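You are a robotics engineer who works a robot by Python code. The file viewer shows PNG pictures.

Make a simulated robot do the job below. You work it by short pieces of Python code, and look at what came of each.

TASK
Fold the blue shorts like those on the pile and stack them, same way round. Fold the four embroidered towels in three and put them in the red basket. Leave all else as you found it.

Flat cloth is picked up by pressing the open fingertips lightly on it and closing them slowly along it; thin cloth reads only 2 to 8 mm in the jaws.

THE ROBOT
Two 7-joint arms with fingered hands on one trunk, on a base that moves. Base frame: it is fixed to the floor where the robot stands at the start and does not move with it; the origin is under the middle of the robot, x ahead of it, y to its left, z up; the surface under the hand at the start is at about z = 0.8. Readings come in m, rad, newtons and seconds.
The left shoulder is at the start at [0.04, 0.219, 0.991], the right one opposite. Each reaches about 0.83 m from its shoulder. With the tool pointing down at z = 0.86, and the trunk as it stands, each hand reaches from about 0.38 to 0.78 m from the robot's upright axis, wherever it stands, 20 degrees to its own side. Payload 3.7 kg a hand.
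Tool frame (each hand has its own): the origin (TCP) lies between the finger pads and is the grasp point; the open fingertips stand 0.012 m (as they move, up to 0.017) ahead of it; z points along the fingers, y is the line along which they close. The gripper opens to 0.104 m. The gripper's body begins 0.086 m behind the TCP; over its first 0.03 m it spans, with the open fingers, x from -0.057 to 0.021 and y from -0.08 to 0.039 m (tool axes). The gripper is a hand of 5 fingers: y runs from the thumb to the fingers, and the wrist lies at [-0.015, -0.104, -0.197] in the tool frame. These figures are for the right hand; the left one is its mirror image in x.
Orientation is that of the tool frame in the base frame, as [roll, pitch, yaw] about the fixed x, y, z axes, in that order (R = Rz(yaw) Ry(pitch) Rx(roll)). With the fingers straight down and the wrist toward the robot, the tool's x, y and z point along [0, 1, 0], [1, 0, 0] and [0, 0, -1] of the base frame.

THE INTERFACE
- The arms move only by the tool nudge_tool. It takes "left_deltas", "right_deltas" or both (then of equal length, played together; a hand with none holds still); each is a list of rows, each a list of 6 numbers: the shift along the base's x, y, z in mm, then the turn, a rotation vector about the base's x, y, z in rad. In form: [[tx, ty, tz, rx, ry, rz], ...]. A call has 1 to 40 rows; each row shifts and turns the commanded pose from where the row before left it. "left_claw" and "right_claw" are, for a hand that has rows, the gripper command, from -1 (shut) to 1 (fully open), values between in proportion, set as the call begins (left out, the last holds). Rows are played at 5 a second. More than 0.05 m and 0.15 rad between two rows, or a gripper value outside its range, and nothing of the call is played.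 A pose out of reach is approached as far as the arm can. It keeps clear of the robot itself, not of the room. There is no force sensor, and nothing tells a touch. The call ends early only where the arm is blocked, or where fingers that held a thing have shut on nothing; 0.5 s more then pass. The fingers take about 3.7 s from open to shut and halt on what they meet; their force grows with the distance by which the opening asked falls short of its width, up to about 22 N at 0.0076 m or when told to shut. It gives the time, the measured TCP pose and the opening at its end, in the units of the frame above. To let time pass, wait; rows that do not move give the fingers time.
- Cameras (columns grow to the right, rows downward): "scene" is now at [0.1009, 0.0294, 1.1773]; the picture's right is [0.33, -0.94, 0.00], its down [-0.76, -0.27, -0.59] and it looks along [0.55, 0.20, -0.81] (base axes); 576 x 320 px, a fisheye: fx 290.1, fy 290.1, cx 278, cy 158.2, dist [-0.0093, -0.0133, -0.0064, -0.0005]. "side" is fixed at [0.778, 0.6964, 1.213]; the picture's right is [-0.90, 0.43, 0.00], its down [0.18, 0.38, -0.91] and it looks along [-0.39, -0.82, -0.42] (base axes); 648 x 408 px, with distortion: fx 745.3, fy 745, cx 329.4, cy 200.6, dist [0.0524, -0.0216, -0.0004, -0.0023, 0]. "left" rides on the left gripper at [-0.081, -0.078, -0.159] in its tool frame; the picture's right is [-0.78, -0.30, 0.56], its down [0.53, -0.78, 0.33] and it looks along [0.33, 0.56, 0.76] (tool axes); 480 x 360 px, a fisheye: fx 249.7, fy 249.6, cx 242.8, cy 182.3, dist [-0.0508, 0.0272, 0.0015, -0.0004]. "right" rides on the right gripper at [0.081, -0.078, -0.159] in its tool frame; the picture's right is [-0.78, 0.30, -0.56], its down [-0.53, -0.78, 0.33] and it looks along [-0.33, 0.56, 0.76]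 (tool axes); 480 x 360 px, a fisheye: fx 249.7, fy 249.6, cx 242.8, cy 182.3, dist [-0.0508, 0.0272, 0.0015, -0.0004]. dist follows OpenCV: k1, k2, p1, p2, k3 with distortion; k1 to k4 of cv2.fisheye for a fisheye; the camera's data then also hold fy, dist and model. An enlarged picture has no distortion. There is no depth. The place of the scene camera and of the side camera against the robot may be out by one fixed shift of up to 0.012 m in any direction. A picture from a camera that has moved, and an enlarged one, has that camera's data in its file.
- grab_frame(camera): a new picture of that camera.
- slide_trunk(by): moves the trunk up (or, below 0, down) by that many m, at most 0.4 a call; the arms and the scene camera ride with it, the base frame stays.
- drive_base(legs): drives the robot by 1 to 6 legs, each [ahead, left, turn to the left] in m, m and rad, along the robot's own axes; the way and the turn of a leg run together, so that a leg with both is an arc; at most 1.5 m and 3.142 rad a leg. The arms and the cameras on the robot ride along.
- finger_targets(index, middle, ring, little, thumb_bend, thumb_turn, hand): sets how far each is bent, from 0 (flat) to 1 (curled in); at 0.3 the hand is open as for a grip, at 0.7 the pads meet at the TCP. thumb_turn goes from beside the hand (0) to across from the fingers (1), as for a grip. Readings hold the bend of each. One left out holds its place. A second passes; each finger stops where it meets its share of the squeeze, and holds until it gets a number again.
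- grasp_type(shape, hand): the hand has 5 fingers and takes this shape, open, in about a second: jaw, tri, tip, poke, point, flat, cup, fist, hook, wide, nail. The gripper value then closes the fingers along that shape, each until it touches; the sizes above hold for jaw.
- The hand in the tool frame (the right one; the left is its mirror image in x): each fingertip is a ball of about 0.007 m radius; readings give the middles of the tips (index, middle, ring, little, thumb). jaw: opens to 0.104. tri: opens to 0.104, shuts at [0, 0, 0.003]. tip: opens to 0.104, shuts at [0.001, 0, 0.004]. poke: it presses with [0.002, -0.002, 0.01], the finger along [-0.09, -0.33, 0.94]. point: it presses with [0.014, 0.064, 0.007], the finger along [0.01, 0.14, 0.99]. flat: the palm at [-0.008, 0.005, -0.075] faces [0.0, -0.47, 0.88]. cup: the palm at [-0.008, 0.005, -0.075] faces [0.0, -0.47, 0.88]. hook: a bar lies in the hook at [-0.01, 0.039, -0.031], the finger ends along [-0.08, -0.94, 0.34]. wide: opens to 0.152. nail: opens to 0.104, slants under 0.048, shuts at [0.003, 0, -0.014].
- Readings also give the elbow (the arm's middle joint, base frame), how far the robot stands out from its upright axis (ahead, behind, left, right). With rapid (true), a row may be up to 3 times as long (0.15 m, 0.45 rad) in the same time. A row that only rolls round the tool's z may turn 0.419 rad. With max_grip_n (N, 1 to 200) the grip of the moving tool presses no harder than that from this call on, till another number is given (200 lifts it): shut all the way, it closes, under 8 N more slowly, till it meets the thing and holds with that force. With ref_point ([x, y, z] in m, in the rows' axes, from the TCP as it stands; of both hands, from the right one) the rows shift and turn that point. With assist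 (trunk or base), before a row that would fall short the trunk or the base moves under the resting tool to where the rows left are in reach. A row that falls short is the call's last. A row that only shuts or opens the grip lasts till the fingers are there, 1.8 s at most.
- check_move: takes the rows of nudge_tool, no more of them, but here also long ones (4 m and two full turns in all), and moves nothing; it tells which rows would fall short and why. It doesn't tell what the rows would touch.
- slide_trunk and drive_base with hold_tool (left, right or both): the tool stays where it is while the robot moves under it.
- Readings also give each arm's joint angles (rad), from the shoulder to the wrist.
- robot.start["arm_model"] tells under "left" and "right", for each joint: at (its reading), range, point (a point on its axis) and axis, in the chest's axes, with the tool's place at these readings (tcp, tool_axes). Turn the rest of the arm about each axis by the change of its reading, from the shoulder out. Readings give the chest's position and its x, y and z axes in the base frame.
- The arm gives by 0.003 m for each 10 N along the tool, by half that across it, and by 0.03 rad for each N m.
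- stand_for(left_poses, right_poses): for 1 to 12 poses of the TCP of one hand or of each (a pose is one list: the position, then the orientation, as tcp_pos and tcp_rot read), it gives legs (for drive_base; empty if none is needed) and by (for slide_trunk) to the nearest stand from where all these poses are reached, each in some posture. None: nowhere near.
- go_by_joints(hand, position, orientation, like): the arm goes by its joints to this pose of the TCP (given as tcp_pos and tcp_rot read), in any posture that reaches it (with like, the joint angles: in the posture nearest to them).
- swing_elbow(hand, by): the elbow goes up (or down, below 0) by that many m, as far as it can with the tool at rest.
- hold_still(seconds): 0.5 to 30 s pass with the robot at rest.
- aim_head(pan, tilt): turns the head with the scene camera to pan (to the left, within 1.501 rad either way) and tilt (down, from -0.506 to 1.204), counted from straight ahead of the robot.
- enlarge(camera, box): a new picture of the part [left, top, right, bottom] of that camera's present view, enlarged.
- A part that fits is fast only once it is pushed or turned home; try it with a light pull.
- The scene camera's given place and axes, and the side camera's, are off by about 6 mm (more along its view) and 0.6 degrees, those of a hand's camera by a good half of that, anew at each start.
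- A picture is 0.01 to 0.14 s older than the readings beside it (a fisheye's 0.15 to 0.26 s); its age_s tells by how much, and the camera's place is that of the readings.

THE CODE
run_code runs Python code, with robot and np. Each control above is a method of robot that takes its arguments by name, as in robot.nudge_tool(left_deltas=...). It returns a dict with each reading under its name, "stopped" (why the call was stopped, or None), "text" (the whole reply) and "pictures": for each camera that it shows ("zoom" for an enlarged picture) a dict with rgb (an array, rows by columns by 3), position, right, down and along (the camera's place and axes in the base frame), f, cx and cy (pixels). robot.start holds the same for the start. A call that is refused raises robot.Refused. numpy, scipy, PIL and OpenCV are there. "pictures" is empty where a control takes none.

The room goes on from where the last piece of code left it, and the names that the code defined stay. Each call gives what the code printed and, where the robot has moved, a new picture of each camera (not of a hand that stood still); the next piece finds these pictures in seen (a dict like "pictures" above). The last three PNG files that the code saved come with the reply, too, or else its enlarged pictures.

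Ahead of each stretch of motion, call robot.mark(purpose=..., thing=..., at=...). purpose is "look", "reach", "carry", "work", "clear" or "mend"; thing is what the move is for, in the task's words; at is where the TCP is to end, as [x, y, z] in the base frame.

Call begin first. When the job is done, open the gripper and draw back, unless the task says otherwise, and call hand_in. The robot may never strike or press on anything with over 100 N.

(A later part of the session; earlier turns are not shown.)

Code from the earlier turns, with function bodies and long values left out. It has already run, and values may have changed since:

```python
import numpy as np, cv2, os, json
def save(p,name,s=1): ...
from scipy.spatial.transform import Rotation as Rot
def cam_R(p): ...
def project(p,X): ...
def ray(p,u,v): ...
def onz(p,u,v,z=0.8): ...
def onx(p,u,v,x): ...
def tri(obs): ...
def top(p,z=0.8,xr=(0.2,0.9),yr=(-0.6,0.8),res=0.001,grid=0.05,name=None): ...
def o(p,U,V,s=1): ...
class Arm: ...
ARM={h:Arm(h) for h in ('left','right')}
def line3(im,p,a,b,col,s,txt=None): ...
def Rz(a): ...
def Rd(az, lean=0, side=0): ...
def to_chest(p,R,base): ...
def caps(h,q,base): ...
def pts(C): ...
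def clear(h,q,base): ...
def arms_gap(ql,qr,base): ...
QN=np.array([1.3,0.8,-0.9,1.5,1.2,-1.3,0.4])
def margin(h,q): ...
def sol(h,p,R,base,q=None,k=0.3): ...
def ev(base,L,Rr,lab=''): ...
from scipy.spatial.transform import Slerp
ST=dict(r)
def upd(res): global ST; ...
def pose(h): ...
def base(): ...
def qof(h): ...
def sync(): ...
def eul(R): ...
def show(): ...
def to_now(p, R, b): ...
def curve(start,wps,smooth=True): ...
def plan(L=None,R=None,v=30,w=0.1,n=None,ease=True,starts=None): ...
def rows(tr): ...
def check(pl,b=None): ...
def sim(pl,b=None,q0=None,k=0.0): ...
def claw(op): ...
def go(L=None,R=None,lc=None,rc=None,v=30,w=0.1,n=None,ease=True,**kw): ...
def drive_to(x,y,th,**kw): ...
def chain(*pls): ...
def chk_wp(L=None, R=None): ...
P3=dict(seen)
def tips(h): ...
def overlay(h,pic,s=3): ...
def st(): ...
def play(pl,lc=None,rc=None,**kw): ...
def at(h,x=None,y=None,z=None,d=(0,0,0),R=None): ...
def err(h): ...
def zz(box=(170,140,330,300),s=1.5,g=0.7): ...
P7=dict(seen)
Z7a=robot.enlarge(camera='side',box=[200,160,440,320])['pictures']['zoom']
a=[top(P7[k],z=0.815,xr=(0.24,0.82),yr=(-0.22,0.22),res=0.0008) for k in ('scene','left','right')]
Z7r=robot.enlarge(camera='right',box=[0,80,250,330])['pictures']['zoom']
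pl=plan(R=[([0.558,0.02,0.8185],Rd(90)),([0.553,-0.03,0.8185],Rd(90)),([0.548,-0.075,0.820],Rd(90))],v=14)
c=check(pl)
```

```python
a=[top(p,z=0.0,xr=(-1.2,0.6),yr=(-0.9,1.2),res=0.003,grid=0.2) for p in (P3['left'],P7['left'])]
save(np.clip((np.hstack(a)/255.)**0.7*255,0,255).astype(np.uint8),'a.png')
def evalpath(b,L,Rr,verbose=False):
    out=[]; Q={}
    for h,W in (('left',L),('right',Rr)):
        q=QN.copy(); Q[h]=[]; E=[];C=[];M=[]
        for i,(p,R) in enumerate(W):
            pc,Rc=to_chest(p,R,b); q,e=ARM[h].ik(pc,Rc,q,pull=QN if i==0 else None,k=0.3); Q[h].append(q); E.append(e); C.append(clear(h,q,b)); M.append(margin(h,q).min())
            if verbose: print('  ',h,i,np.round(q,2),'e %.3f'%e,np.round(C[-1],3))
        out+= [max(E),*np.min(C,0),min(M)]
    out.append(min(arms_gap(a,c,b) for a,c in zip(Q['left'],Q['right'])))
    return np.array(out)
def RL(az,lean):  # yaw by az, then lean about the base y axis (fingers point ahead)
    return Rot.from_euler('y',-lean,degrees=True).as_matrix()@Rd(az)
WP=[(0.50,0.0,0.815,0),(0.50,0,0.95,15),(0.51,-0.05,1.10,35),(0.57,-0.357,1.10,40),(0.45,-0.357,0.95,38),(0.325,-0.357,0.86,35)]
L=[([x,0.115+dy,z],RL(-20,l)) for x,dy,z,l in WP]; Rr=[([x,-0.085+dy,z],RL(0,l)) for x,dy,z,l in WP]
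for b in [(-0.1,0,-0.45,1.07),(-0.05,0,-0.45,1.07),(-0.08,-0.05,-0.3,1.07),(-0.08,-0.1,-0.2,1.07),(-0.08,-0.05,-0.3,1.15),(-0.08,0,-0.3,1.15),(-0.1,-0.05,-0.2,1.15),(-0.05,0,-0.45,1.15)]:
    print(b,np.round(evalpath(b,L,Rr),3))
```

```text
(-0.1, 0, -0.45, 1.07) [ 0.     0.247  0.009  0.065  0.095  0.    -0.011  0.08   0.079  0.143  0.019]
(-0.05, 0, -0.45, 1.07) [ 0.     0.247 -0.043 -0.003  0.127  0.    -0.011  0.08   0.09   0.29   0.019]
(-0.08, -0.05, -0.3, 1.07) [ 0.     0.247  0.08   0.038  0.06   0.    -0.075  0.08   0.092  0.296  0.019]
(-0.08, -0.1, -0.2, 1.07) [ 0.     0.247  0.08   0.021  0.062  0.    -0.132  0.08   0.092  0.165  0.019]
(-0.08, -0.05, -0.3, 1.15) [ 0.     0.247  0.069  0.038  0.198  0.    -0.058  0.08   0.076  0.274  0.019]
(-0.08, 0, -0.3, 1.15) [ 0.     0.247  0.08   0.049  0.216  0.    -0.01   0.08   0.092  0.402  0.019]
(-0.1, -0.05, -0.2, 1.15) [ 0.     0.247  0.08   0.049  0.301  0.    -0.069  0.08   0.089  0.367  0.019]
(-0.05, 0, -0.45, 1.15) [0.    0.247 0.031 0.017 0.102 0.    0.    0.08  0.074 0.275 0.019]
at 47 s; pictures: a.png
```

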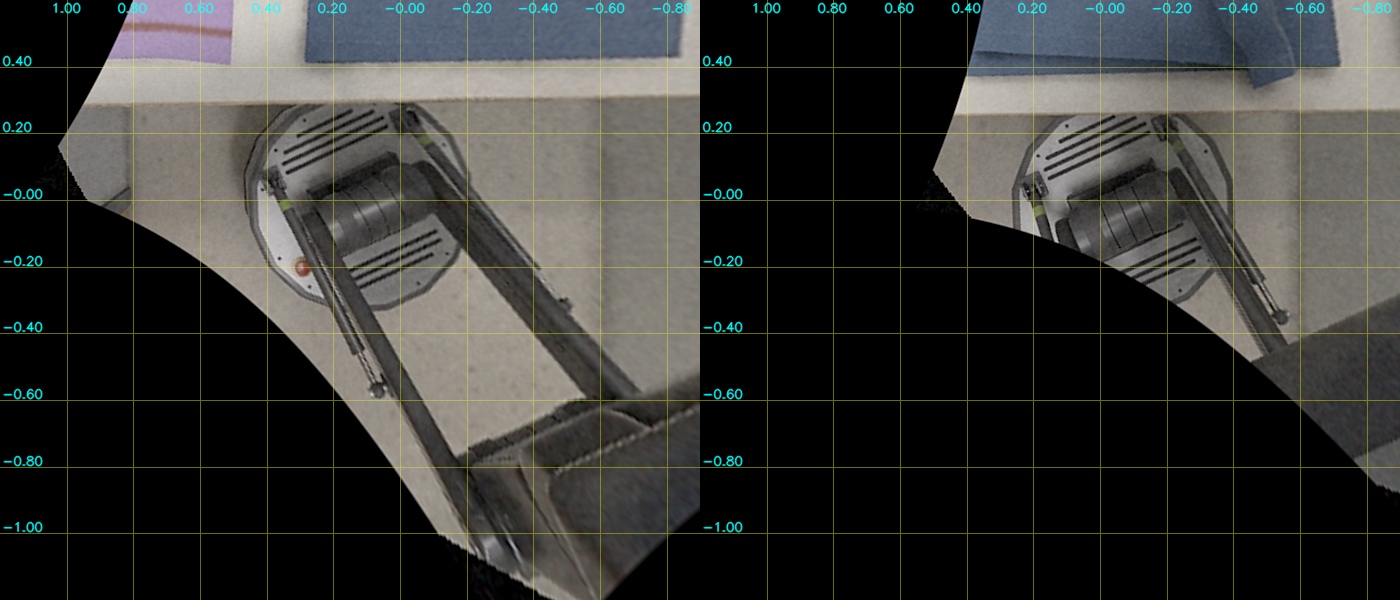

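```python
def track(h,q,seq,n=6,verbose=False):
    # seq: list of (p,R,base); min-norm tracking
    res=[]; 
    for (p0,R0,b0),(p1,R1,b1) in zip(seq[:-1],seq[1:]):
        sl=Slerp([0,1],Rot.from_matrix(np.array([R0,R1]))); E=[];C=[];M=[]
        for t in np.linspace(0,1,n+1)[1:]:
            b=tuple(np.array(b0)*(1-t)+np.array(b1)*t); p=np.array(p0)*(1-t)+np.array(p1)*t
            q,e=ARM[h].ik(*to_chest(p,sl(t).as_matrix(),b),q); E.append(e); C.append(clear(h,q,b)); M.append(margin(h,q).min())
        res.append((q.copy(),max(E),np.min(C,0),min(M),b))
        if verbose: print('  ',h[0],np.round(p1,2),np.round(q,2),'e %.3f'%max(E),np.round(np.min(C,0),3),'m %.2f'%min(M))
    return res
def chainsim(L,Rr,verbose=False,q0=None,first=True):
    o_=[];Z={}
    for h,W in (('left',L),('right',Rr)):
        Z[h]=track(h,qof(h) if q0 is None else q0[h],([(*pose(h),base())] if first else [])+W,verbose=verbose)
        o_+=[max(z_[1] for z_ in Z[h]),*np.min([z_[2] for z_ in Z[h]],0),min(z_[3] for z_ in Z[h])]
    o_.append(min(arms_gap(a[0],c[0],a[4]) for a,c in zip(Z['left'],Z['right'])))
    return np.round(o_,3),{h:Z[h][-1][0] for h in Z}
b0=base()
def mk(b,azl=-20,azr=0):
    L=[([0.5,0.115,0.87],Rd(azl),b0),([0.5,0.115,0.87],Rd(azl),b)]+[([x,0.115+dy,z],RL(azl,l),b) for x,dy,z,l in WP]
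    Rr=[([0.5,-0.085,0.87],Rd(azr),b0),([0.5,-0.085,0.87],Rd(azr),b)]+[([x,-0.085+dy,z],RL(azr,l),b) for x,dy,z,l in WP]
    return L,Rr
for tz in (1.07,1.15):
  for b in [(-0.08,0.0,-0.3),(-0.08,0.05,-0.3),(-0.06,0.08,-0.3),(-0.06,0.05,-0.4),(-0.06,0.1,-0.2),(-0.1,0.05,-0.2),(-0.03,0.1,-0.4)]:
    print(b,tz,chainsim(*mk(b+(tz,)))[0])
chainsim(*mk((-0.08,0.05,-0.3,1.15)),verbose=True)
```

```text
(-0.08, 0.0, -0.3) 1.07 [ 0.     0.247  0.08   0.053  0.072  0.    -0.025  0.08   0.08   0.053  0.019]
(-0.08, 0.05, -0.3) 1.07 [0.    0.247 0.08  0.071 0.141 0.    0.023 0.08  0.08  0.053 0.019]
(-0.06, 0.08, -0.3) 1.07 [0.    0.247 0.08  0.066 0.037 0.    0.028 0.08  0.08  0.053 0.019]
(-0.06, 0.05, -0.4) 1.07 [0.    0.247 0.08  0.064 0.039 0.    0.028 0.08  0.08  0.053 0.019]
(-0.06, 0.1, -0.2) 1.07 [0.082 0.281 0.07  0.051 0.092 0.    0.028 0.08  0.08  0.053 0.019]
(-0.1, 0.05, -0.2) 1.07 [0.011 0.247 0.08  0.071 0.047 0.    0.017 0.08  0.08  0.053 0.019]
(-0.03, 0.1, -0.4) 1.07 [0.    0.247 0.08  0.064 0.031 0.    0.028 0.08  0.08  0.053 0.019]
(-0.08, 0.0, -0.3) 1.15 [ 0.     0.247  0.08   0.053  0.162  0.    -0.012  0.08   0.08   0.053  0.019]
(-0.08, 0.05, -0.3) 1.15 [0.    0.247 0.08  0.063 0.143 0.    0.028 0.08  0.08  0.053 0.019]
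(-0.06, 0.08, -0.3) 1.15 [0.    0.247 0.08  0.046 0.038 0.    0.028 0.08  0.08  0.053 0.019]
(-0.06, 0.05, -0.4) 1.15 [0.    0.247 0.08  0.064 0.125 0.    0.028 0.08  0.08  0.053 0.019]
(-0.06, 0.1, -0.2) 1.15 [0.101 0.293 0.068 0.042 0.127 0.    0.028 0.08  0.08  0.053 0.019]
(-0.1, 0.05, -0.2) 1.15 [0.001 0.247 0.08  0.062 0.036 0.    0.028 0.08  0.08  0.053 0.019]
(-0.03, 0.1, -0.4) 1.15 [0.    0.247 0.08  0.044 0.032 0.    0.029 0.08  0.08  0.053 0.019]
   l [0.5  0.12 0.87] [ 1.49  0.39 -1.48  1.79  1.12 -1.11  0.68] e 0.000 [0.388 0.091 0.149] m 0.71
   l [0.5  0.12 0.87] [ 1.32  0.96 -1.52  1.83  0.86 -1.06  1.01] e 0.000 [0.364 0.135 0.18 ] m 0.68
   l [0.5  0.12 0.82] [ 1.22  0.92 -1.56  1.77  0.74 -0.96  1.06] e 0.000 [0.364 0.08  0.232] m 0.69
   l [0.5  0.12 0.95] [ 1.39  1.03 -1.47  2.06  0.63 -1.17  1.12] e 0.000 [0.346 0.101 0.19 ] m 0.46
   l [0.51 0.06 1.1 ] [ 1.59  0.88 -1.39  2.13  0.49 -1.41  1.13] e 0.000 [0.351 0.224 0.159] m 0.38
   l [ 0.57 -0.24  1.1 ] [ 1.61 -0.15 -1.49  0.93  0.29 -1.21  1.15] e 0.000 [0.247 0.297 0.097] m 0.25
   l [ 0.45 -0.24  0.95] [ 1.36 -0.14 -1.66  1.31  0.1  -1.52  1.45] e 0.000 [0.247 0.17  0.093] m 0.26
   l [ 0.32 -0.24  0.86] [ 1.16 -0.26 -1.8   1.42  0.   -1.76  1.61] e 0.000 [0.247 0.086 0.063] m 0.14
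   r [ 0.5  -0.08  0.87] [ 1.06  0.95 -1.02  2.43  0.79 -1.95  1.58] e 0.000 [0.063 0.083 0.08 ] m 0.05
   r [ 0.5  -0.08  0.87] [ 1.2   0.14 -1.26  1.27  0.69 -1.22  0.8 ] e 0.000 [0.123 0.128 0.111] m 0.17
   r [ 0.5  -0.08  0.82] [ 1.12  0.12 -1.3   1.19  0.63 -1.11  0.81] e 0.000 [0.222 0.08  0.113] m 0.53
   r [ 0.5  -0.08  0.95] [ 1.23  0.24 -1.23  1.55  0.51 -1.24  0.95] e 0.000 [0.19  0.101 0.119] m 0.55
   r [ 0.51 -0.14  1.1 ] [ 1.35  0.4  -1.11  1.74  0.41 -1.18  0.96] e 0.000 [0.143 0.222 0.146] m 0.68
   r [ 0.57 -0.44  1.1 ] [ 1.43  0.7  -1.15  1.02  1.37 -0.45 -0.07] e 0.000 [0.028 0.302 0.185] m 0.81
   r [ 0.45 -0.44  0.95] [ 0.95  1.05 -1.05  1.53  0.84 -0.25  0.45] e 0.000 [0.028 0.167 0.225] m 0.98
   r [ 0.32 -0.44  0.86] [ 0.18  1.21 -0.52  1.78  0.43 -0.12  0.73] e 0.000 [0.032 0.082 0.256] m 0.73
at 47 s; pictures: none, as the robot has not moved
```

```python
B3=(-0.08,0.05,-0.3,1.07)
WP=[(0.50,0.0,0.815,0),(0.50,0,0.95,10),(0.51,-0.05,1.10,25),(0.57,-0.357,1.10,30),(0.45,-0.357,0.95,28),(0.325,-0.357,0.86,25)]
L=[([0.49,0.12,0.88],Rd(-45),b0),([0.49,0.12,0.88],Rd(-45),B3)]+[([x,0.12+dy,z],RL(-25,l),B3) for x,dy,z,l in WP]
Rr=[([0.52,-0.08,0.88],Rd(35),b0),([0.52,-0.08,0.88],Rd(35),B3)]+[([x,-0.075+dy,z],RL(-5,l),B3) for x,dy,z,l in WP]
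print(chainsim(L,Rr,verbose=True)[0]); c=chk_wp(L,Rr); print(c)
if 'every row' in c:
    robot.mark(purpose='reach',thing='blue shorts',at=[0.5,0.12,0.82])
    go(L=[at('left',z=0.845),L[0][:2]],R=[at('right',z=0.845,d=(0,-0.005,0)),Rr[0][:2]],lc=0.075,rc=0.075,v=30,w=0.12); show()
    res=drive_to(*B3[:3],hold_tool='both'); show()
    upd(robot.aim_head(pan=0.05,tilt=0.7))
```

```text
l [0.49 0.12 0.88] [ 1.48  0.44 -1.43  1.69  1.49 -1.03  0.02] e 0.000 [0.389 0.093 0.154] m 0.77
   l [0.49 0.12 0.88] [ 1.47  1.05 -1.42  1.81  1.35 -1.03  0.32] e 0.000 [0.341 0.145 0.187] m 0.70
   l [0.5  0.12 0.82] [ 1.35  1.   -1.48  1.84  0.96 -1.04  0.85] e 0.000 [0.342 0.08  0.238] m 0.67
   l [0.5  0.12 0.95] [ 1.57  1.03 -1.38  1.98  1.02 -1.24  0.84] e 0.000 [0.345 0.102 0.208] m 0.53
   l [0.51 0.07 1.1 ] [ 1.81  0.84 -1.3   1.91  0.96 -1.42  0.84] e 0.000 [0.352 0.22  0.188] m 0.53
   l [ 0.57 -0.24  1.1 ] [ 1.83 -0.2  -1.42  0.69  0.73 -1.14  0.8 ] e 0.000 [0.261 0.255 0.083] m 0.20
   l [ 0.45 -0.24  0.95] [ 1.62 -0.07 -1.59  1.37  0.52 -1.46  1.3 ] e 0.000 [0.261 0.188 0.091] m 0.26
   l [ 0.32 -0.24  0.86] [ 1.46 -0.18 -1.7   1.6   0.43 -1.72  1.57] e 0.000 [0.261 0.102 0.084] m 0.22
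   r [ 0.52 -0.08  0.88] [ 0.79  1.08 -0.64  2.34  0.97 -1.52  0.82] e 0.000 [0.065 0.095 0.132] m 0.17
   r [ 0.52 -0.08  0.88] [ 1.29  0.06 -0.94  1.02  1.07 -1.26 -0.14] e 0.000 [0.098 0.087 0.118] m 0.33
   r [ 0.5  -0.08  0.82] [ 1.14  0.06 -1.09  1.27  0.54 -1.38  0.8 ] e 0.000 [0.233 0.08  0.106] m 0.46
   r [ 0.5  -0.08  0.95] [ 1.3   0.09 -1.    1.46  0.55 -1.52  0.83] e 0.000 [0.232 0.101 0.109] m 0.47
   r [ 0.51 -0.12  1.1 ] [ 1.47  0.18 -0.87  1.52  0.57 -1.49  0.76] e 0.000 [0.2   0.174 0.127] m 0.48
   r [ 0.57 -0.43  1.1 ] [ 1.52  0.45 -0.66  0.82  0.97 -0.98 -0.07] e 0.000 [0.048 0.247 0.155] m 0.59
   r [ 0.45 -0.43  0.95] [ 0.94  0.87 -0.58  1.58  0.94 -0.89  0.24] e 0.000 [0.047 0.183 0.194] m 0.93
   r [ 0.32 -0.43  0.86] [ 0.38  1.27 -0.44  1.95  0.9  -0.6   0.49] e 0.000 [0.03  0.097 0.244] m 0.56
[0.    0.261 0.08  0.083 0.199 0.    0.03  0.08  0.106 0.172 0.021]
every row is in reach
t 50.0 base [ 0.051 -0.043  0.437  1.072] out [0.54, 0.39, 0.4, 0.57]
left [0.4898 0.1208 0.8797] cmd-d [-0.2  0.8 -0.3] az -45 z [-0.  0. -1.] open 0.0738 q [ 1.49  0.44 -1.45  1.69  1.49 -1.02  0.03] elb [0.2101, 0.403, 1.0521] clr [0.39  0.147 0.175]
right [ 0.5204 -0.0795  0.8797] cmd-d [ 0.4  0.5 -0.3] az 35 z [ 0. -0. -1.] open 0.077 q [ 0.78  1.1  -0.64  2.35  0.97 -1.52  0.82] elb [0.4052, -0.4229, 0.9739] clr [0.079 0.113 0.131]
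t 56.4 base [-0.077  0.05  -0.295  1.071] out [0.68, 0.39, 0.56, 0.3]
left [0.4916 0.1215 0.8794] cmd-d [0. 0. 0.] az -45 z [-0. -0. -1.] open 0.0738 q [ 1.48  1.05 -1.42  1.83  1.34 -1.03  0.33] elb [0.2649, 0.4511, 1.058] clr [0.339 0.148 0.246]
right [ 0.5227 -0.0786  0.8791] cmd-d [0. 0. 0.] az 35 z [-0. -0. -1.] open 0.077 q [ 1.28  0.06 -0.92  1.04  1.05 -1.28 -0.13] elb [0.187, -0.265, 0.99] clr [0.24  0.148 0.118]
at 58 s; pictures: scene, right, left, side
```

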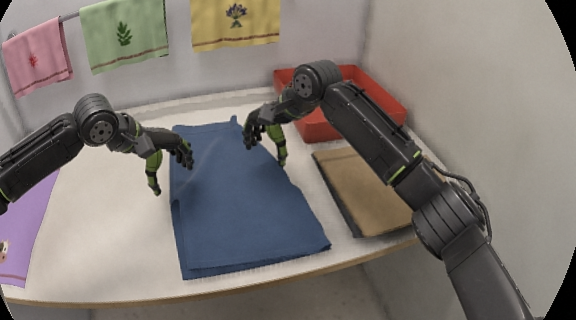

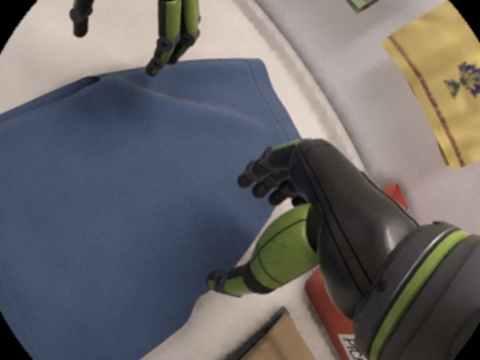

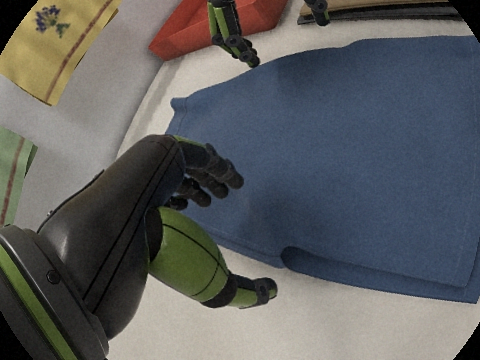

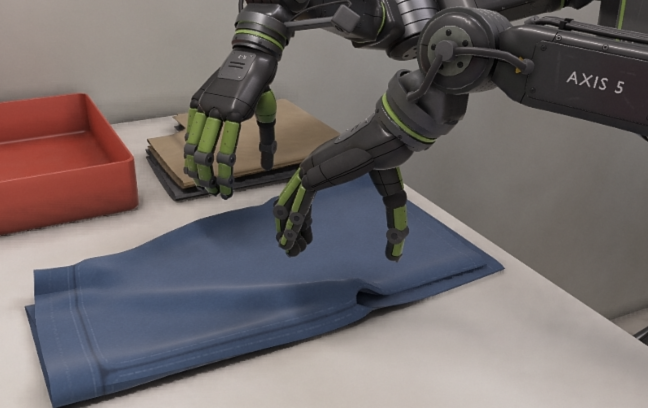

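```python
P8=dict(seen)
a=[top(P8[k],z=0.808,xr=(0.24,0.84),yr=(-0.22,0.22),res=0.0008) for k in ('scene','left','right')]
save(np.hstack(a),'a.png')
save(robot.enlarge(camera='side',box=[10,230,200,408])['pictures']['zoom'],'b.png',1.5)
save(robot.enlarge(camera='scene',box=[160,100,340,290])['pictures']['zoom'],'c.png',2)
```

```text
at 58 s; pictures: a.png, b.png, c.png
```

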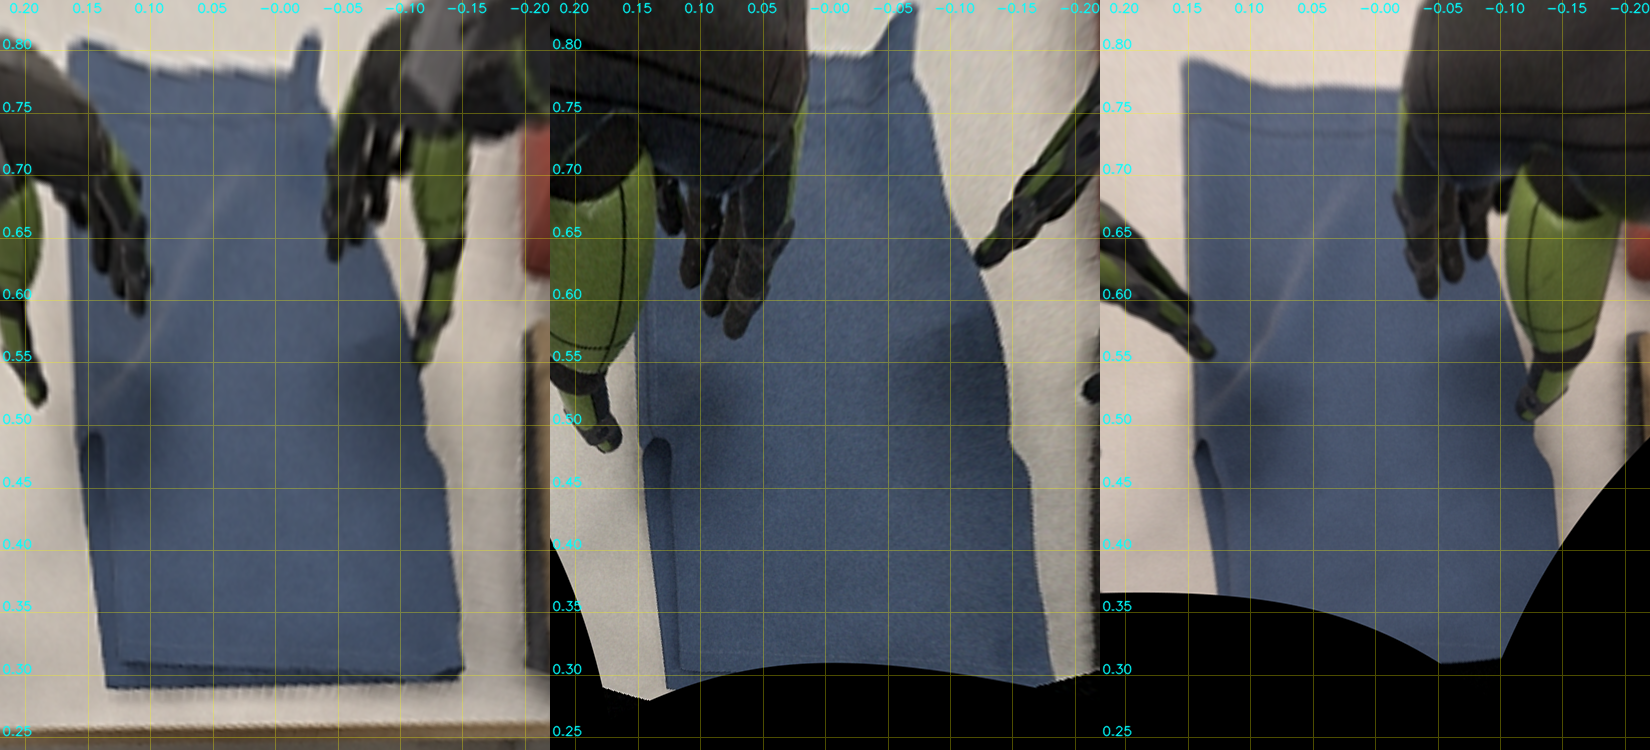

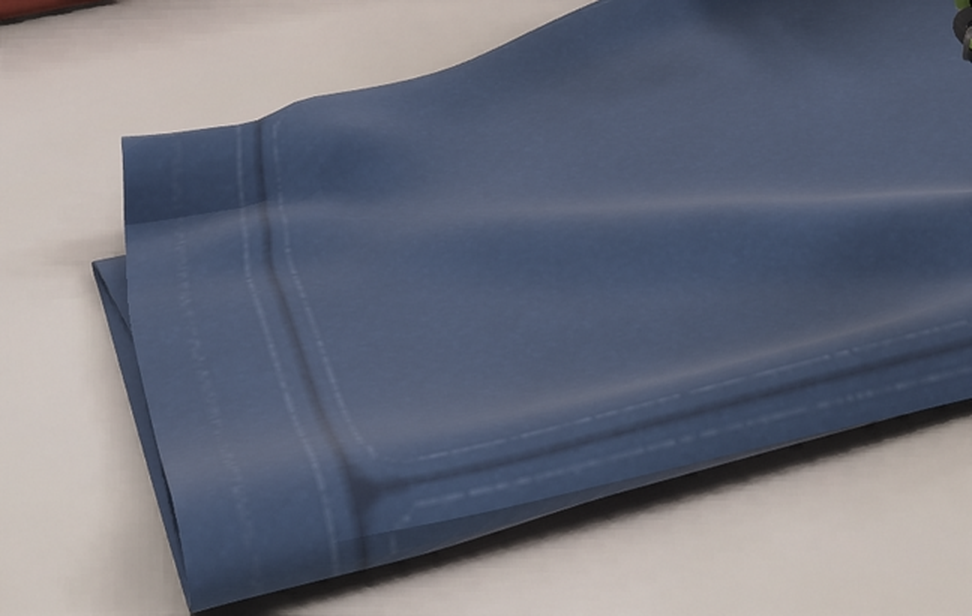

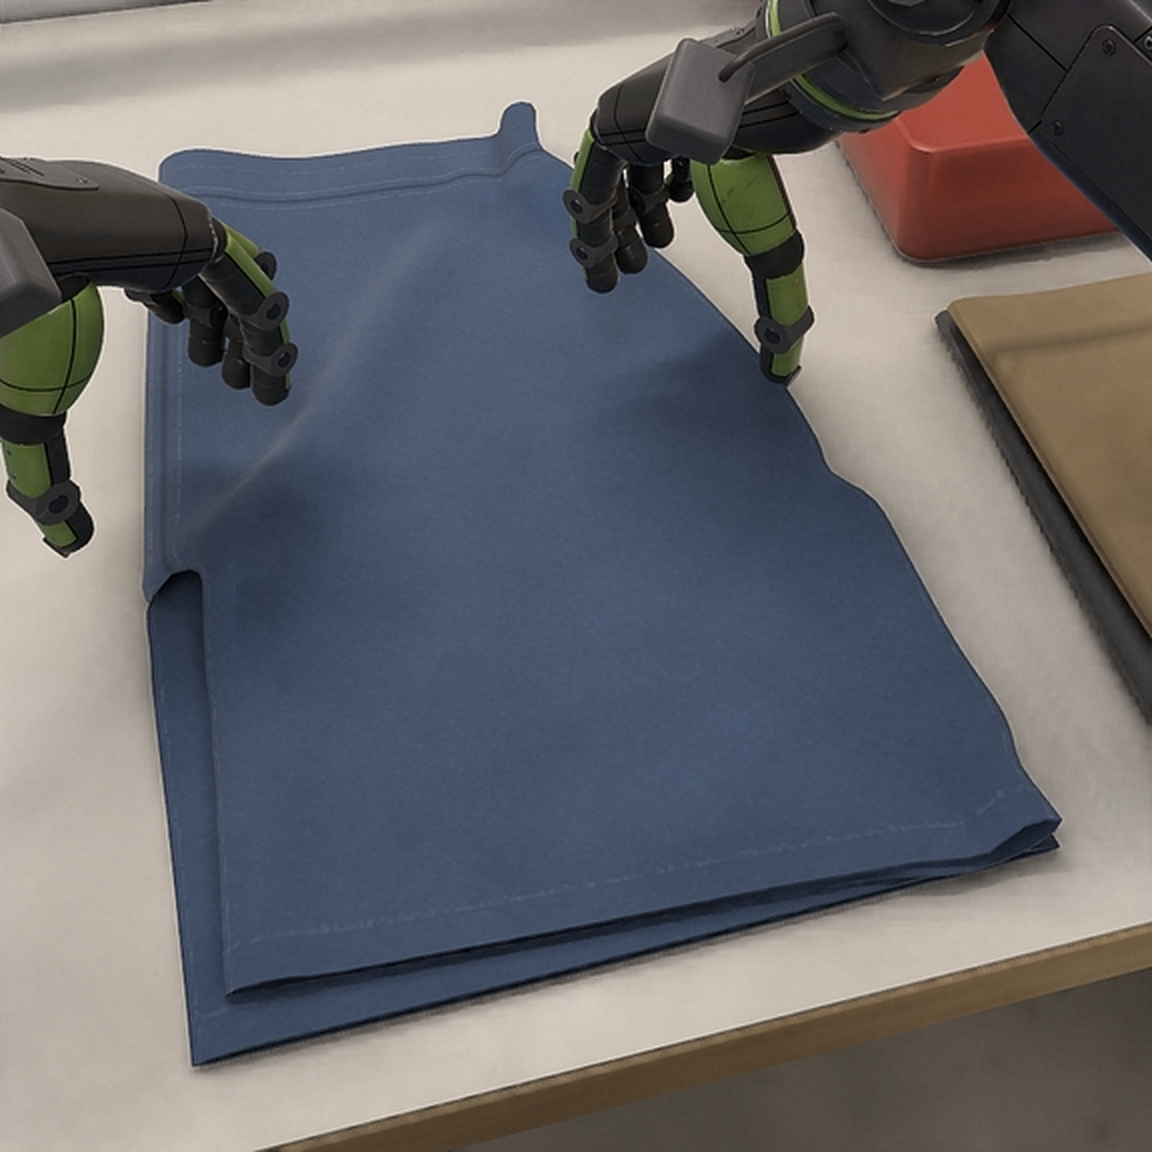

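```python
robot.mark(purpose='reach',thing='blue shorts',at=[0.5,0.1,0.816])
pl=plan(L=[([0.5,0.10,0.845],Rd(-25)),([0.5,0.10,0.815],Rd(-25))],R=[([0.502,-0.09,0.845],Rd(-5)),([0.502,-0.09,0.8135],Rd(-5))],v=18,w=0.12)
c=check(pl); print(c); sim(pl)
if 'every row' in c:
    play(pl); st(); zz()
```

```text
every row is in reach
 sim left maxerr 0.000 minclr(wall,tab,chest) [0.339 0.08  0.233] margin 0.67 qend [ 1.37  0.93 -1.5   1.83  0.94 -1.06  0.9 ]
 sim right maxerr 0.000 minclr(wall,tab,chest) [0.226 0.079 0.11 ] margin 0.46 qend [ 1.12  0.1  -1.06  1.3   0.54 -1.38  0.77]
 gap 0.018
t 60.1 left z 0.8170 d [-0.2 -0.3  2. ] rot [-0.001 -0.006  0.002] op 0.0735 tipz [0.0046, 0.0036, 0.0003, -0.0141, 0.0031]
 right z 0.8150 d [-1.   0.   1.5] rot [0.002 0.    0.   ] op 0.0759 tipz [0.0045, 0.0038, 0.0012, -0.0122, 0.0026]
at 61 s; pictures: scene, right, left, side, a.png
```

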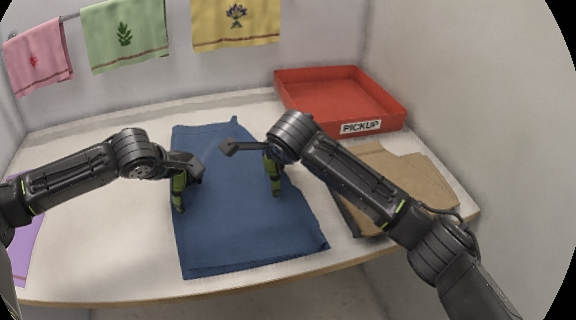

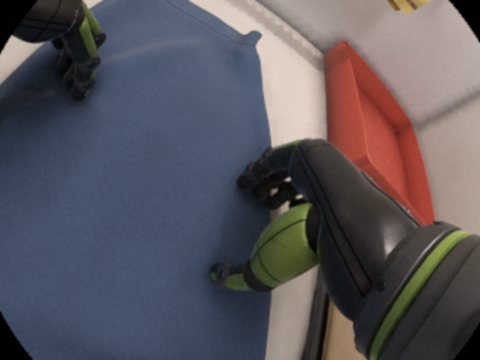

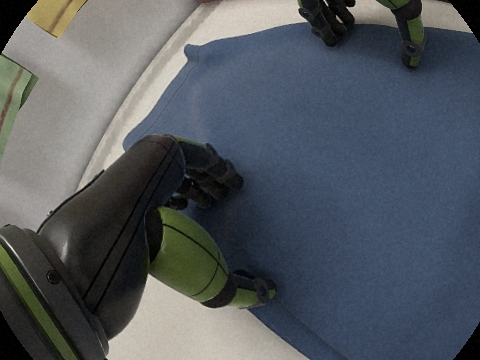

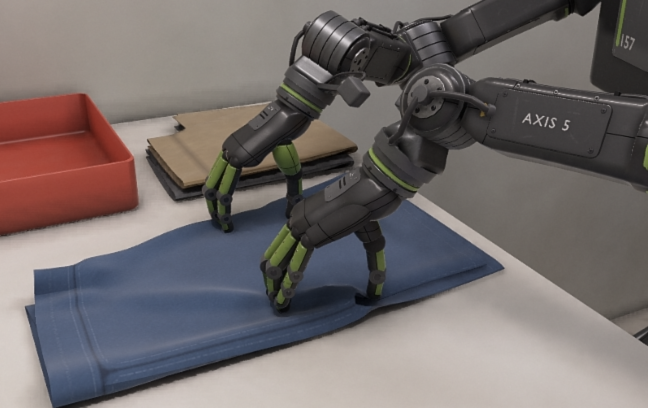

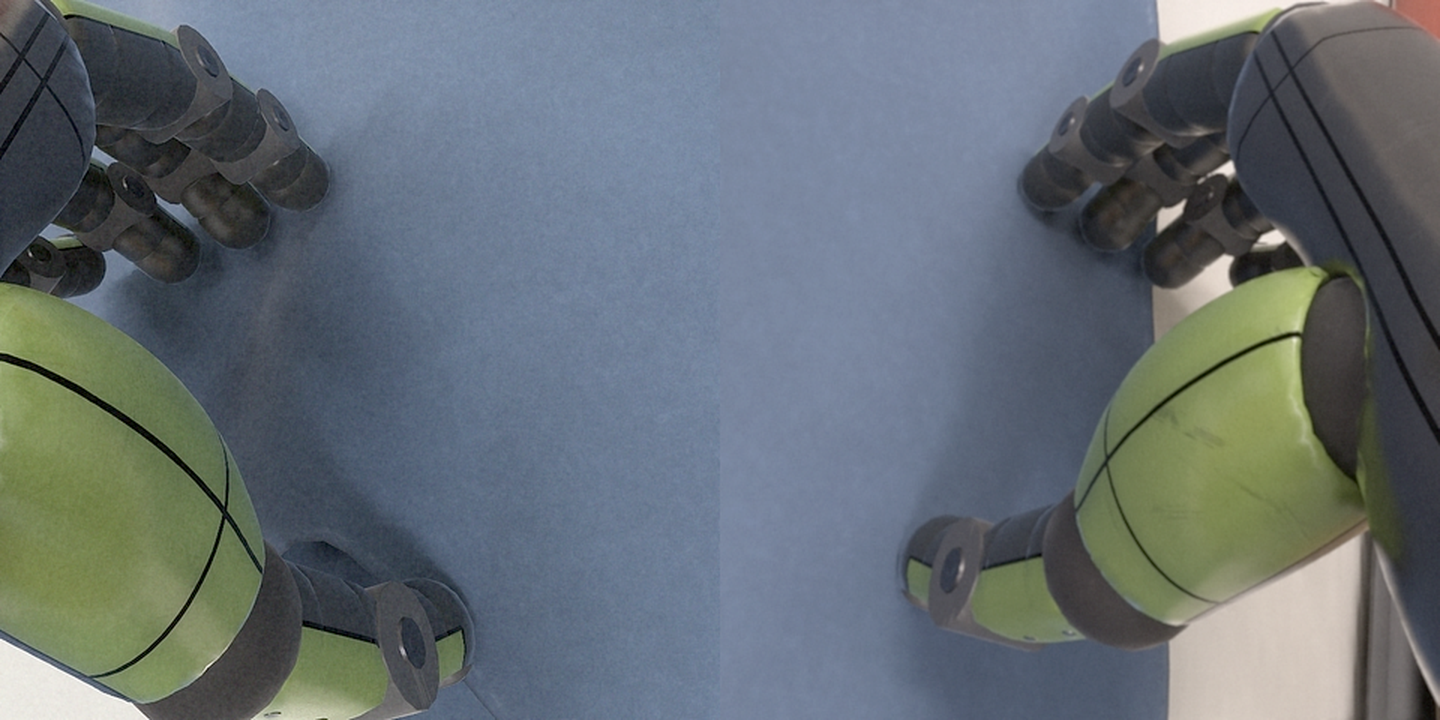

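```python
robot.mark(purpose='work',thing='blue shorts',at=[0.5,0.1,0.816])
go(L=[at('left',z=0.8142)],R=[at('right',z=0.8125)],n=14,lc=0,rc=0,ease=False); st(); print(ST['left_fingertips'],ST['right_fingertips'])
zz(box=(140,120,340,320))
save(robot.enlarge(camera='side',box=[180,170,460,350])['pictures']['zoom'],'b.png',2)
```

```text
t 67.1 left z 0.8180 d [0.4 0.  3.8] rot [ 0.001 -0.008  0.002] op 0.0066 tipz [0.0036, 0.0051, 0.0002, -0.0121, -0.0012]
 right z 0.8148 d [-0.6  0.9  2.3] rot [ 0.002 -0.002  0.001] op 0.0073 tipz [0.004, 0.004, 0.0002, -0.0122, -0.002]

[[-0.0069, 0.0141, 0.0036], [0.007, 0.0019, 0.0051], [0.0268, 0.0026, 0.0002], [0.0428, 0.0397, -0.0121], [-0.0064, -0.0037, -0.0012]] [[0.0054, 0.0149, 0.004], [-0.0109, 0.0105, 0.004], [-0.0278, 0.0064, 0.0002], [-0.0421, 0.0079, -0.0122], [0.0021, 0.0018, -0.002]]
at 67 s; pictures: scene, right, left, side, a.png, b.png
```

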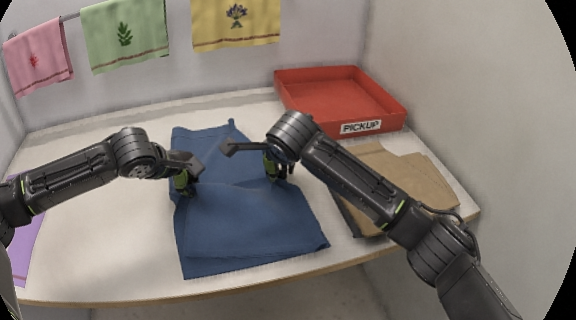

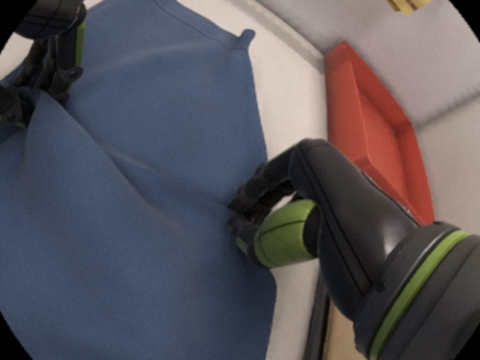

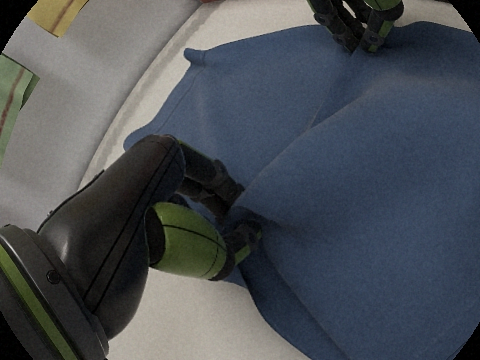

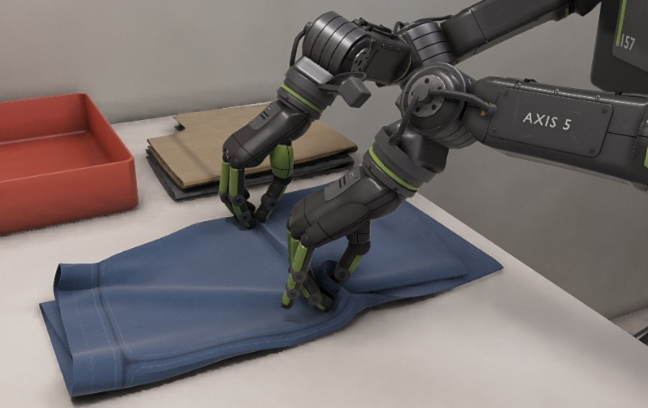

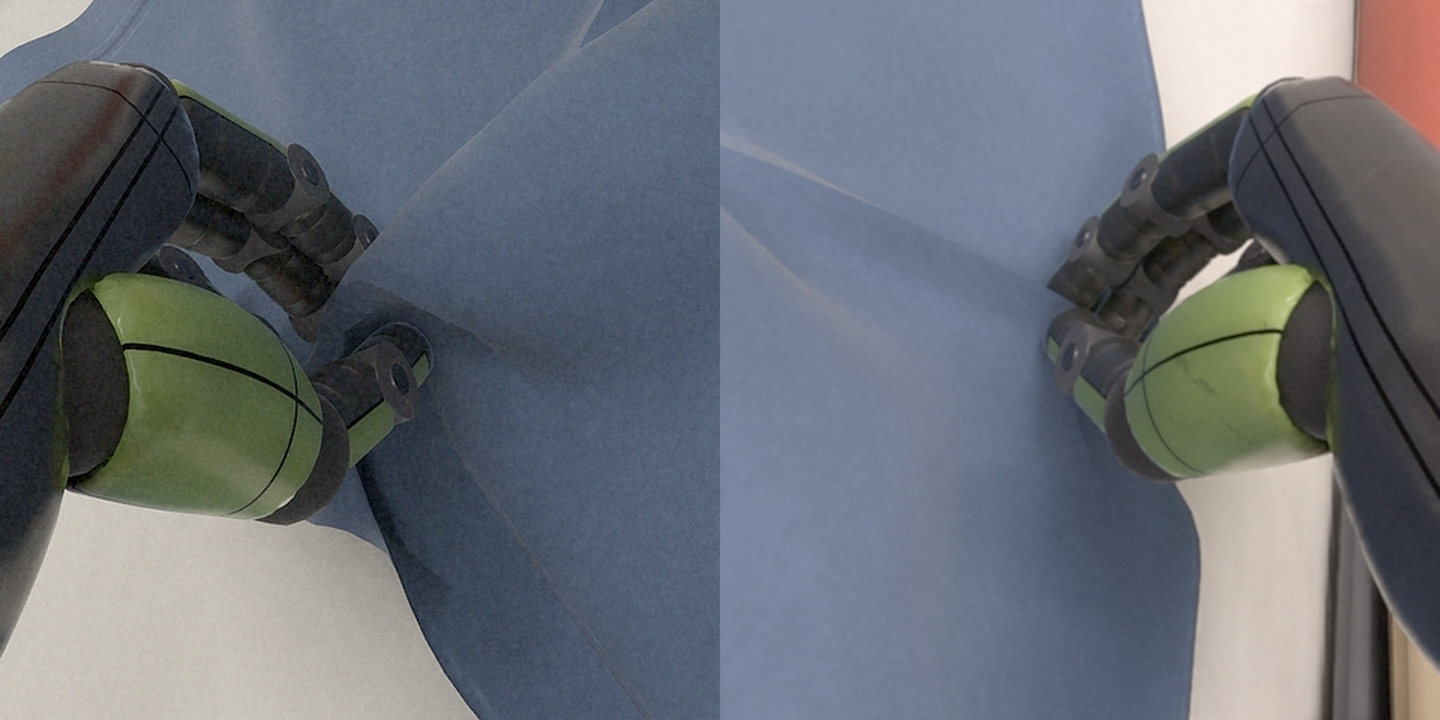

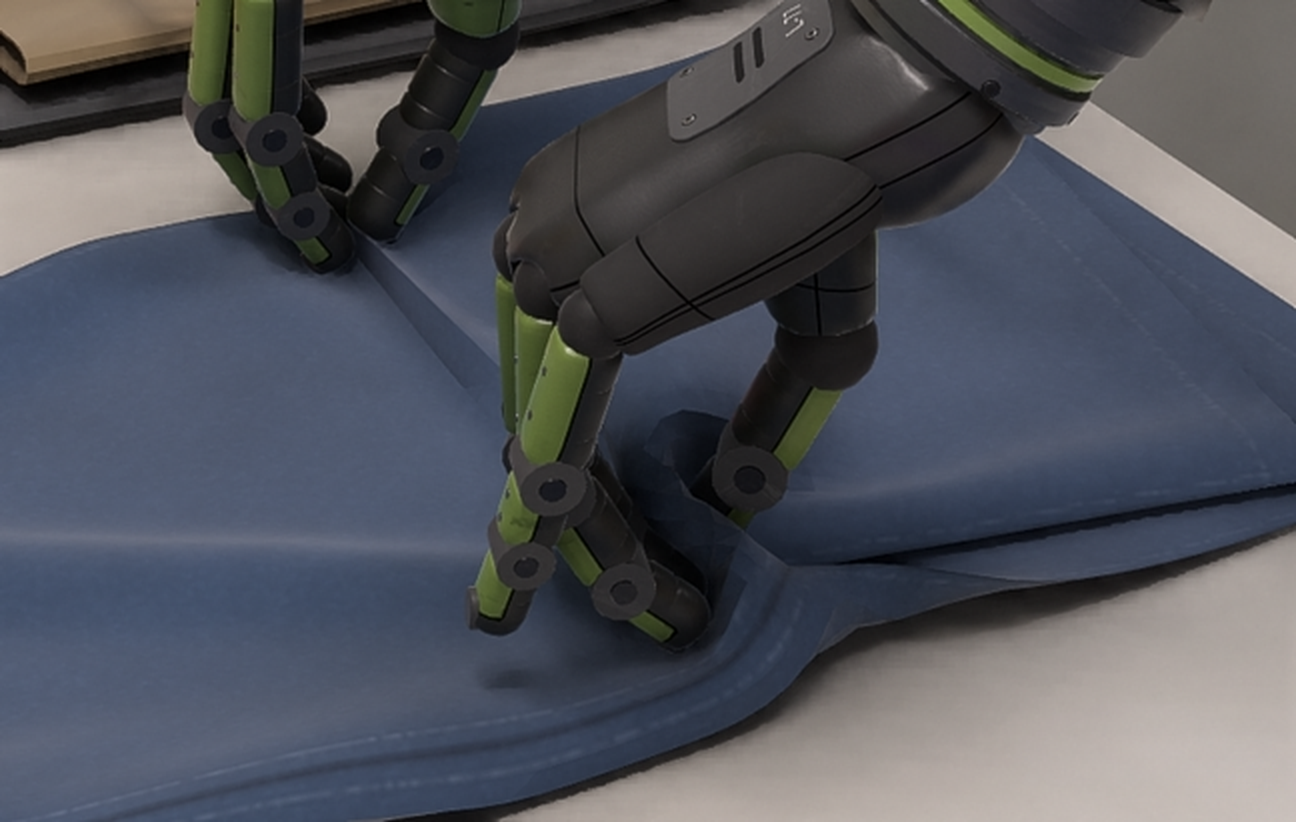

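```python
robot.mark(purpose='mend',thing='blue shorts',at=[0.6,0.14,0.88])
go(L=[at('left',z=0.8165)],R=[at('right',z=0.816)],n=10,lc=0.07,rc=0.05,ease=False); st()
```

```text
t 71.5 left z 0.8169 d [-0.4 -0.2  0.4] rot [ 0.002 -0.006  0.002] op 0.05 tipz [0.0034, 0.0027, 0.0001, -0.0116, 0.0029]
 right z 0.8162 d [-1.1 -1.7  0.2] rot [0.002 0.001 0.   ] op 0.0283 tipz [0.0038, 0.0041, 0.0002, -0.0121, 0.0035]
at 72 s; pictures: scene, right, left, side
```

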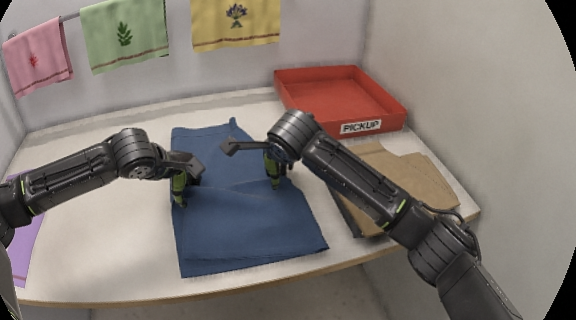

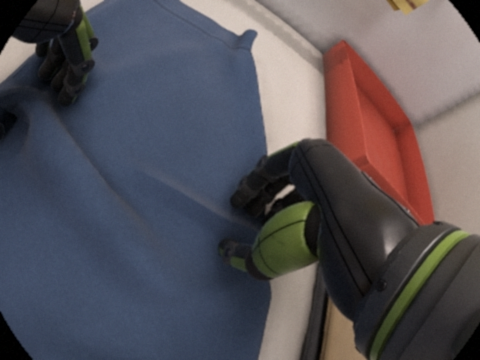

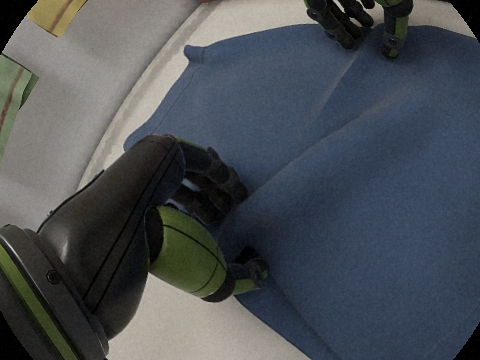

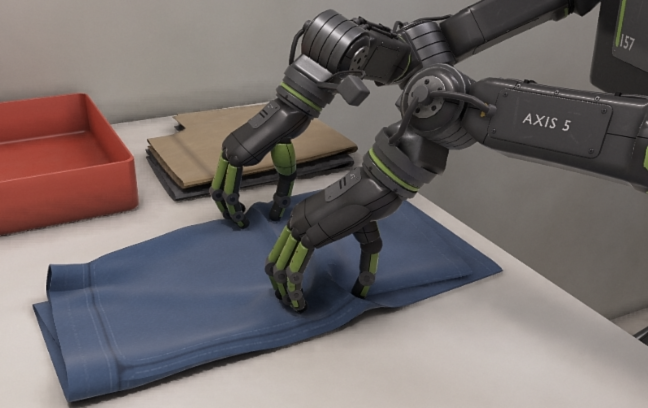

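```python
b0=base()
def mk2(Bp,Bq,az=70,dy=-0.357):
    yl,yr=0.132,-0.012
    W=[(0.73,0,0.87,0,Bp),(0.73,0,0.815,0,Bp),(0.68,0,0.98,25,Bp),(0.60,0,1.15,50,Bp),(0.55,0,1.31,65,Bp),(0.53,dy,1.31,65,Bq),(0.41,dy,1.2,50,Bq),(0.30,dy,1.085,35,Bq),(0.45,dy,1.0,20,Bq),(0.54,dy,0.845,0,Bq)]
    L=[([x,yl+d,z],RL(-az,l),b) for x,d,z,l,b in W]; Rr=[([x,yr+d,z],RL(az,l),b) for x,d,z,l,b in W]
    L=[([0.53,0.14,0.87],Rd(-45),b0)]+L; Rr=[([0.52,-0.06,0.87],Rd(25),b0)]+Rr
    return L,Rr
for tz in (1.07,1.16):
  for Bq in [(-0.08,0.0,-0.3),(-0.08,-0.05,-0.3),(-0.05,0.0,-0.45),(-0.12,-0.05,-0.2),(-0.05,0.05,-0.55)]:
    print(Bq,tz,chainsim(*mk2((0.11,0.06,0,tz),Bq+(tz,)))[0])
chainsim(*mk2((0.11,0.06,0,1.16),(-0.08,0,-0.35,1.16)),verbose=True)
```

```text
(-0.08, 0.0, -0.3) 1.07 [ 0.     0.177  0.08   0.072  0.43   0.054 -0.011  0.08   0.111  0.409  0.03 ]
(-0.08, -0.05, -0.3) 1.07 [ 0.     0.177  0.08   0.057  0.442  0.038 -0.054  0.08   0.111  0.296  0.033]
(-0.05, 0.0, -0.45) 1.07 [ 0.     0.177  0.08   0.053  0.354  0.053 -0.003  0.08   0.111  0.265  0.03 ]
(-0.12, -0.05, -0.2) 1.07 [ 0.01   0.177  0.08   0.089  0.195  0.048 -0.052  0.08   0.111  0.164  0.035]
(-0.05, 0.05, -0.55) 1.07 [0.    0.177 0.08  0.075 0.324 0.084 0.018 0.08  0.111 0.096 0.026]
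(-0.08, 0.0, -0.3) 1.16 [ 0.     0.177  0.08   0.058  0.253  0.061 -0.019  0.08   0.085  0.255  0.031]
(-0.08, -0.05, -0.3) 1.16 [ 0.     0.177  0.08   0.043  0.253  0.043 -0.065  0.08   0.085  0.096  0.033]
(-0.05, 0.0, -0.45) 1.16 [ 0.     0.177  0.08   0.035  0.253  0.061 -0.008  0.08   0.085  0.254  0.03 ]
(-0.12, -0.05, -0.2) 1.16 [ 0.022  0.177  0.08   0.08   0.253  0.055 -0.066  0.08   0.085  0.158  0.037]
(-0.05, 0.05, -0.55) 1.16 [0.    0.177 0.08  0.061 0.253 0.094 0.018 0.08  0.085 0.255 0.038]
   l [0.53 0.14 0.87] [ 1.45  1.02 -1.42  1.64  1.42 -0.98  0.15] e 0.000 [0.347 0.091 0.242] m 0.70
   l [0.73 0.13 0.87] [ 1.32  0.34 -1.37  0.88  1.78 -1.04 -0.84] e 0.000 [0.177 0.135 0.156] m 0.74
   l [0.73 0.13 0.82] [ 1.24  0.29 -1.36  0.77  1.79 -0.98 -0.95] e 0.000 [0.177 0.08  0.144] m 0.69
   l [0.68 0.13 0.98] [ 1.45  0.71 -1.45  1.71  1.3  -0.77 -0.3 ] e 0.000 [0.191 0.107 0.163] m 0.80
   l [0.6  0.13 1.15] [ 1.66  0.88 -1.29  2.23  0.95 -0.94  0.06] e 0.000 [0.275 0.26  0.112] m 0.29
   l [0.55 0.13 1.31] [ 1.97  0.85 -1.13  2.23  1.1  -1.09  0.02] e 0.000 [0.279 0.311 0.085] m 0.25
   l [ 0.53 -0.22  1.31] [ 1.93  0.27 -1.37  1.41  0.69 -1.07  0.06] e 0.000 [0.287 0.331 0.105] m 0.36
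   l [ 0.41 -0.22  1.2 ] [ 1.83  0.27 -1.36  1.81  0.74 -1.4   0.41] e 0.000 [0.287 0.35  0.14 ] m 0.61
   l [ 0.3  -0.22  1.08] [ 1.67  0.17 -1.4   2.05  0.75 -1.59  0.75] e 0.000 [0.287 0.322 0.06 ] m 0.42
   l [ 0.45 -0.22  1.  ] [ 1.49  0.34 -1.4   1.59  0.93 -1.09  0.35] e 0.000 [0.287 0.259 0.088] m 0.51
   l [ 0.54 -0.22  0.84] [ 1.28  0.08 -1.31  0.64  1.47 -0.88 -0.44] e 0.000 [0.287 0.11  0.117] m 0.48
   r [ 0.52 -0.06  0.87] [ 1.25  0.04 -0.97  1.11  0.9  -1.27  0.14] e 0.000 [0.238 0.09  0.111] m 0.44
   r [ 0.73 -0.01  0.87] [ 1.13  0.24 -0.86  0.88  1.33 -1.26 -0.84] e 0.000 [0.177 0.128 0.118] m 0.49
   r [ 0.73 -0.01  0.82] [ 1.07  0.21 -0.86  0.77  1.33 -1.17 -0.95] e 0.000 [0.177 0.08  0.126] m 0.61
   r [ 0.68 -0.01  0.98] [ 1.03  0.54 -0.83  1.71  1.08 -1.15 -0.48] e 0.000 [0.191 0.107 0.139] m 0.70
   r [ 0.6  -0.01  1.15] [ 1.19  0.65 -0.72  2.22  0.89 -1.29 -0.23] e 0.000 [0.164 0.174 0.108] m 0.29
   r [ 0.55 -0.01  1.31] [ 1.56  0.57 -0.61  2.23  0.98 -1.48 -0.21] e 0.000 [0.166 0.231 0.085] m 0.26
   r [ 0.53 -0.37  1.31] [ 1.59  0.37 -0.52  0.89  1.6  -1.15 -1.63] e 0.000 [0.021 0.275 0.121] m 0.39
   r [ 0.41 -0.37  1.2 ] [ 1.26  0.71 -0.5   1.53  1.65 -1.26 -1.22] e 0.000 [0.016 0.415 0.181] m 0.75
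   r [ 0.3  -0.37  1.08] [ 0.91  1.   -0.42  1.89  1.78 -1.27 -1.08] e 0.000 [-0.014  0.33   0.223] m 0.62
   r [ 0.45 -0.37  1.  ] [ 1.22  0.51 -0.74  1.08  1.58 -1.41 -1.29] e 0.000 [-0.006  0.258  0.184] m 0.59
   r [ 0.54 -0.37  0.84] [ 1.35  0.11 -1.17  0.2   1.8  -1.25 -1.62] e 0.064 [0.019 0.12  0.128] m 0.10
at 72 s; pictures: none, as the robot has not moved
```

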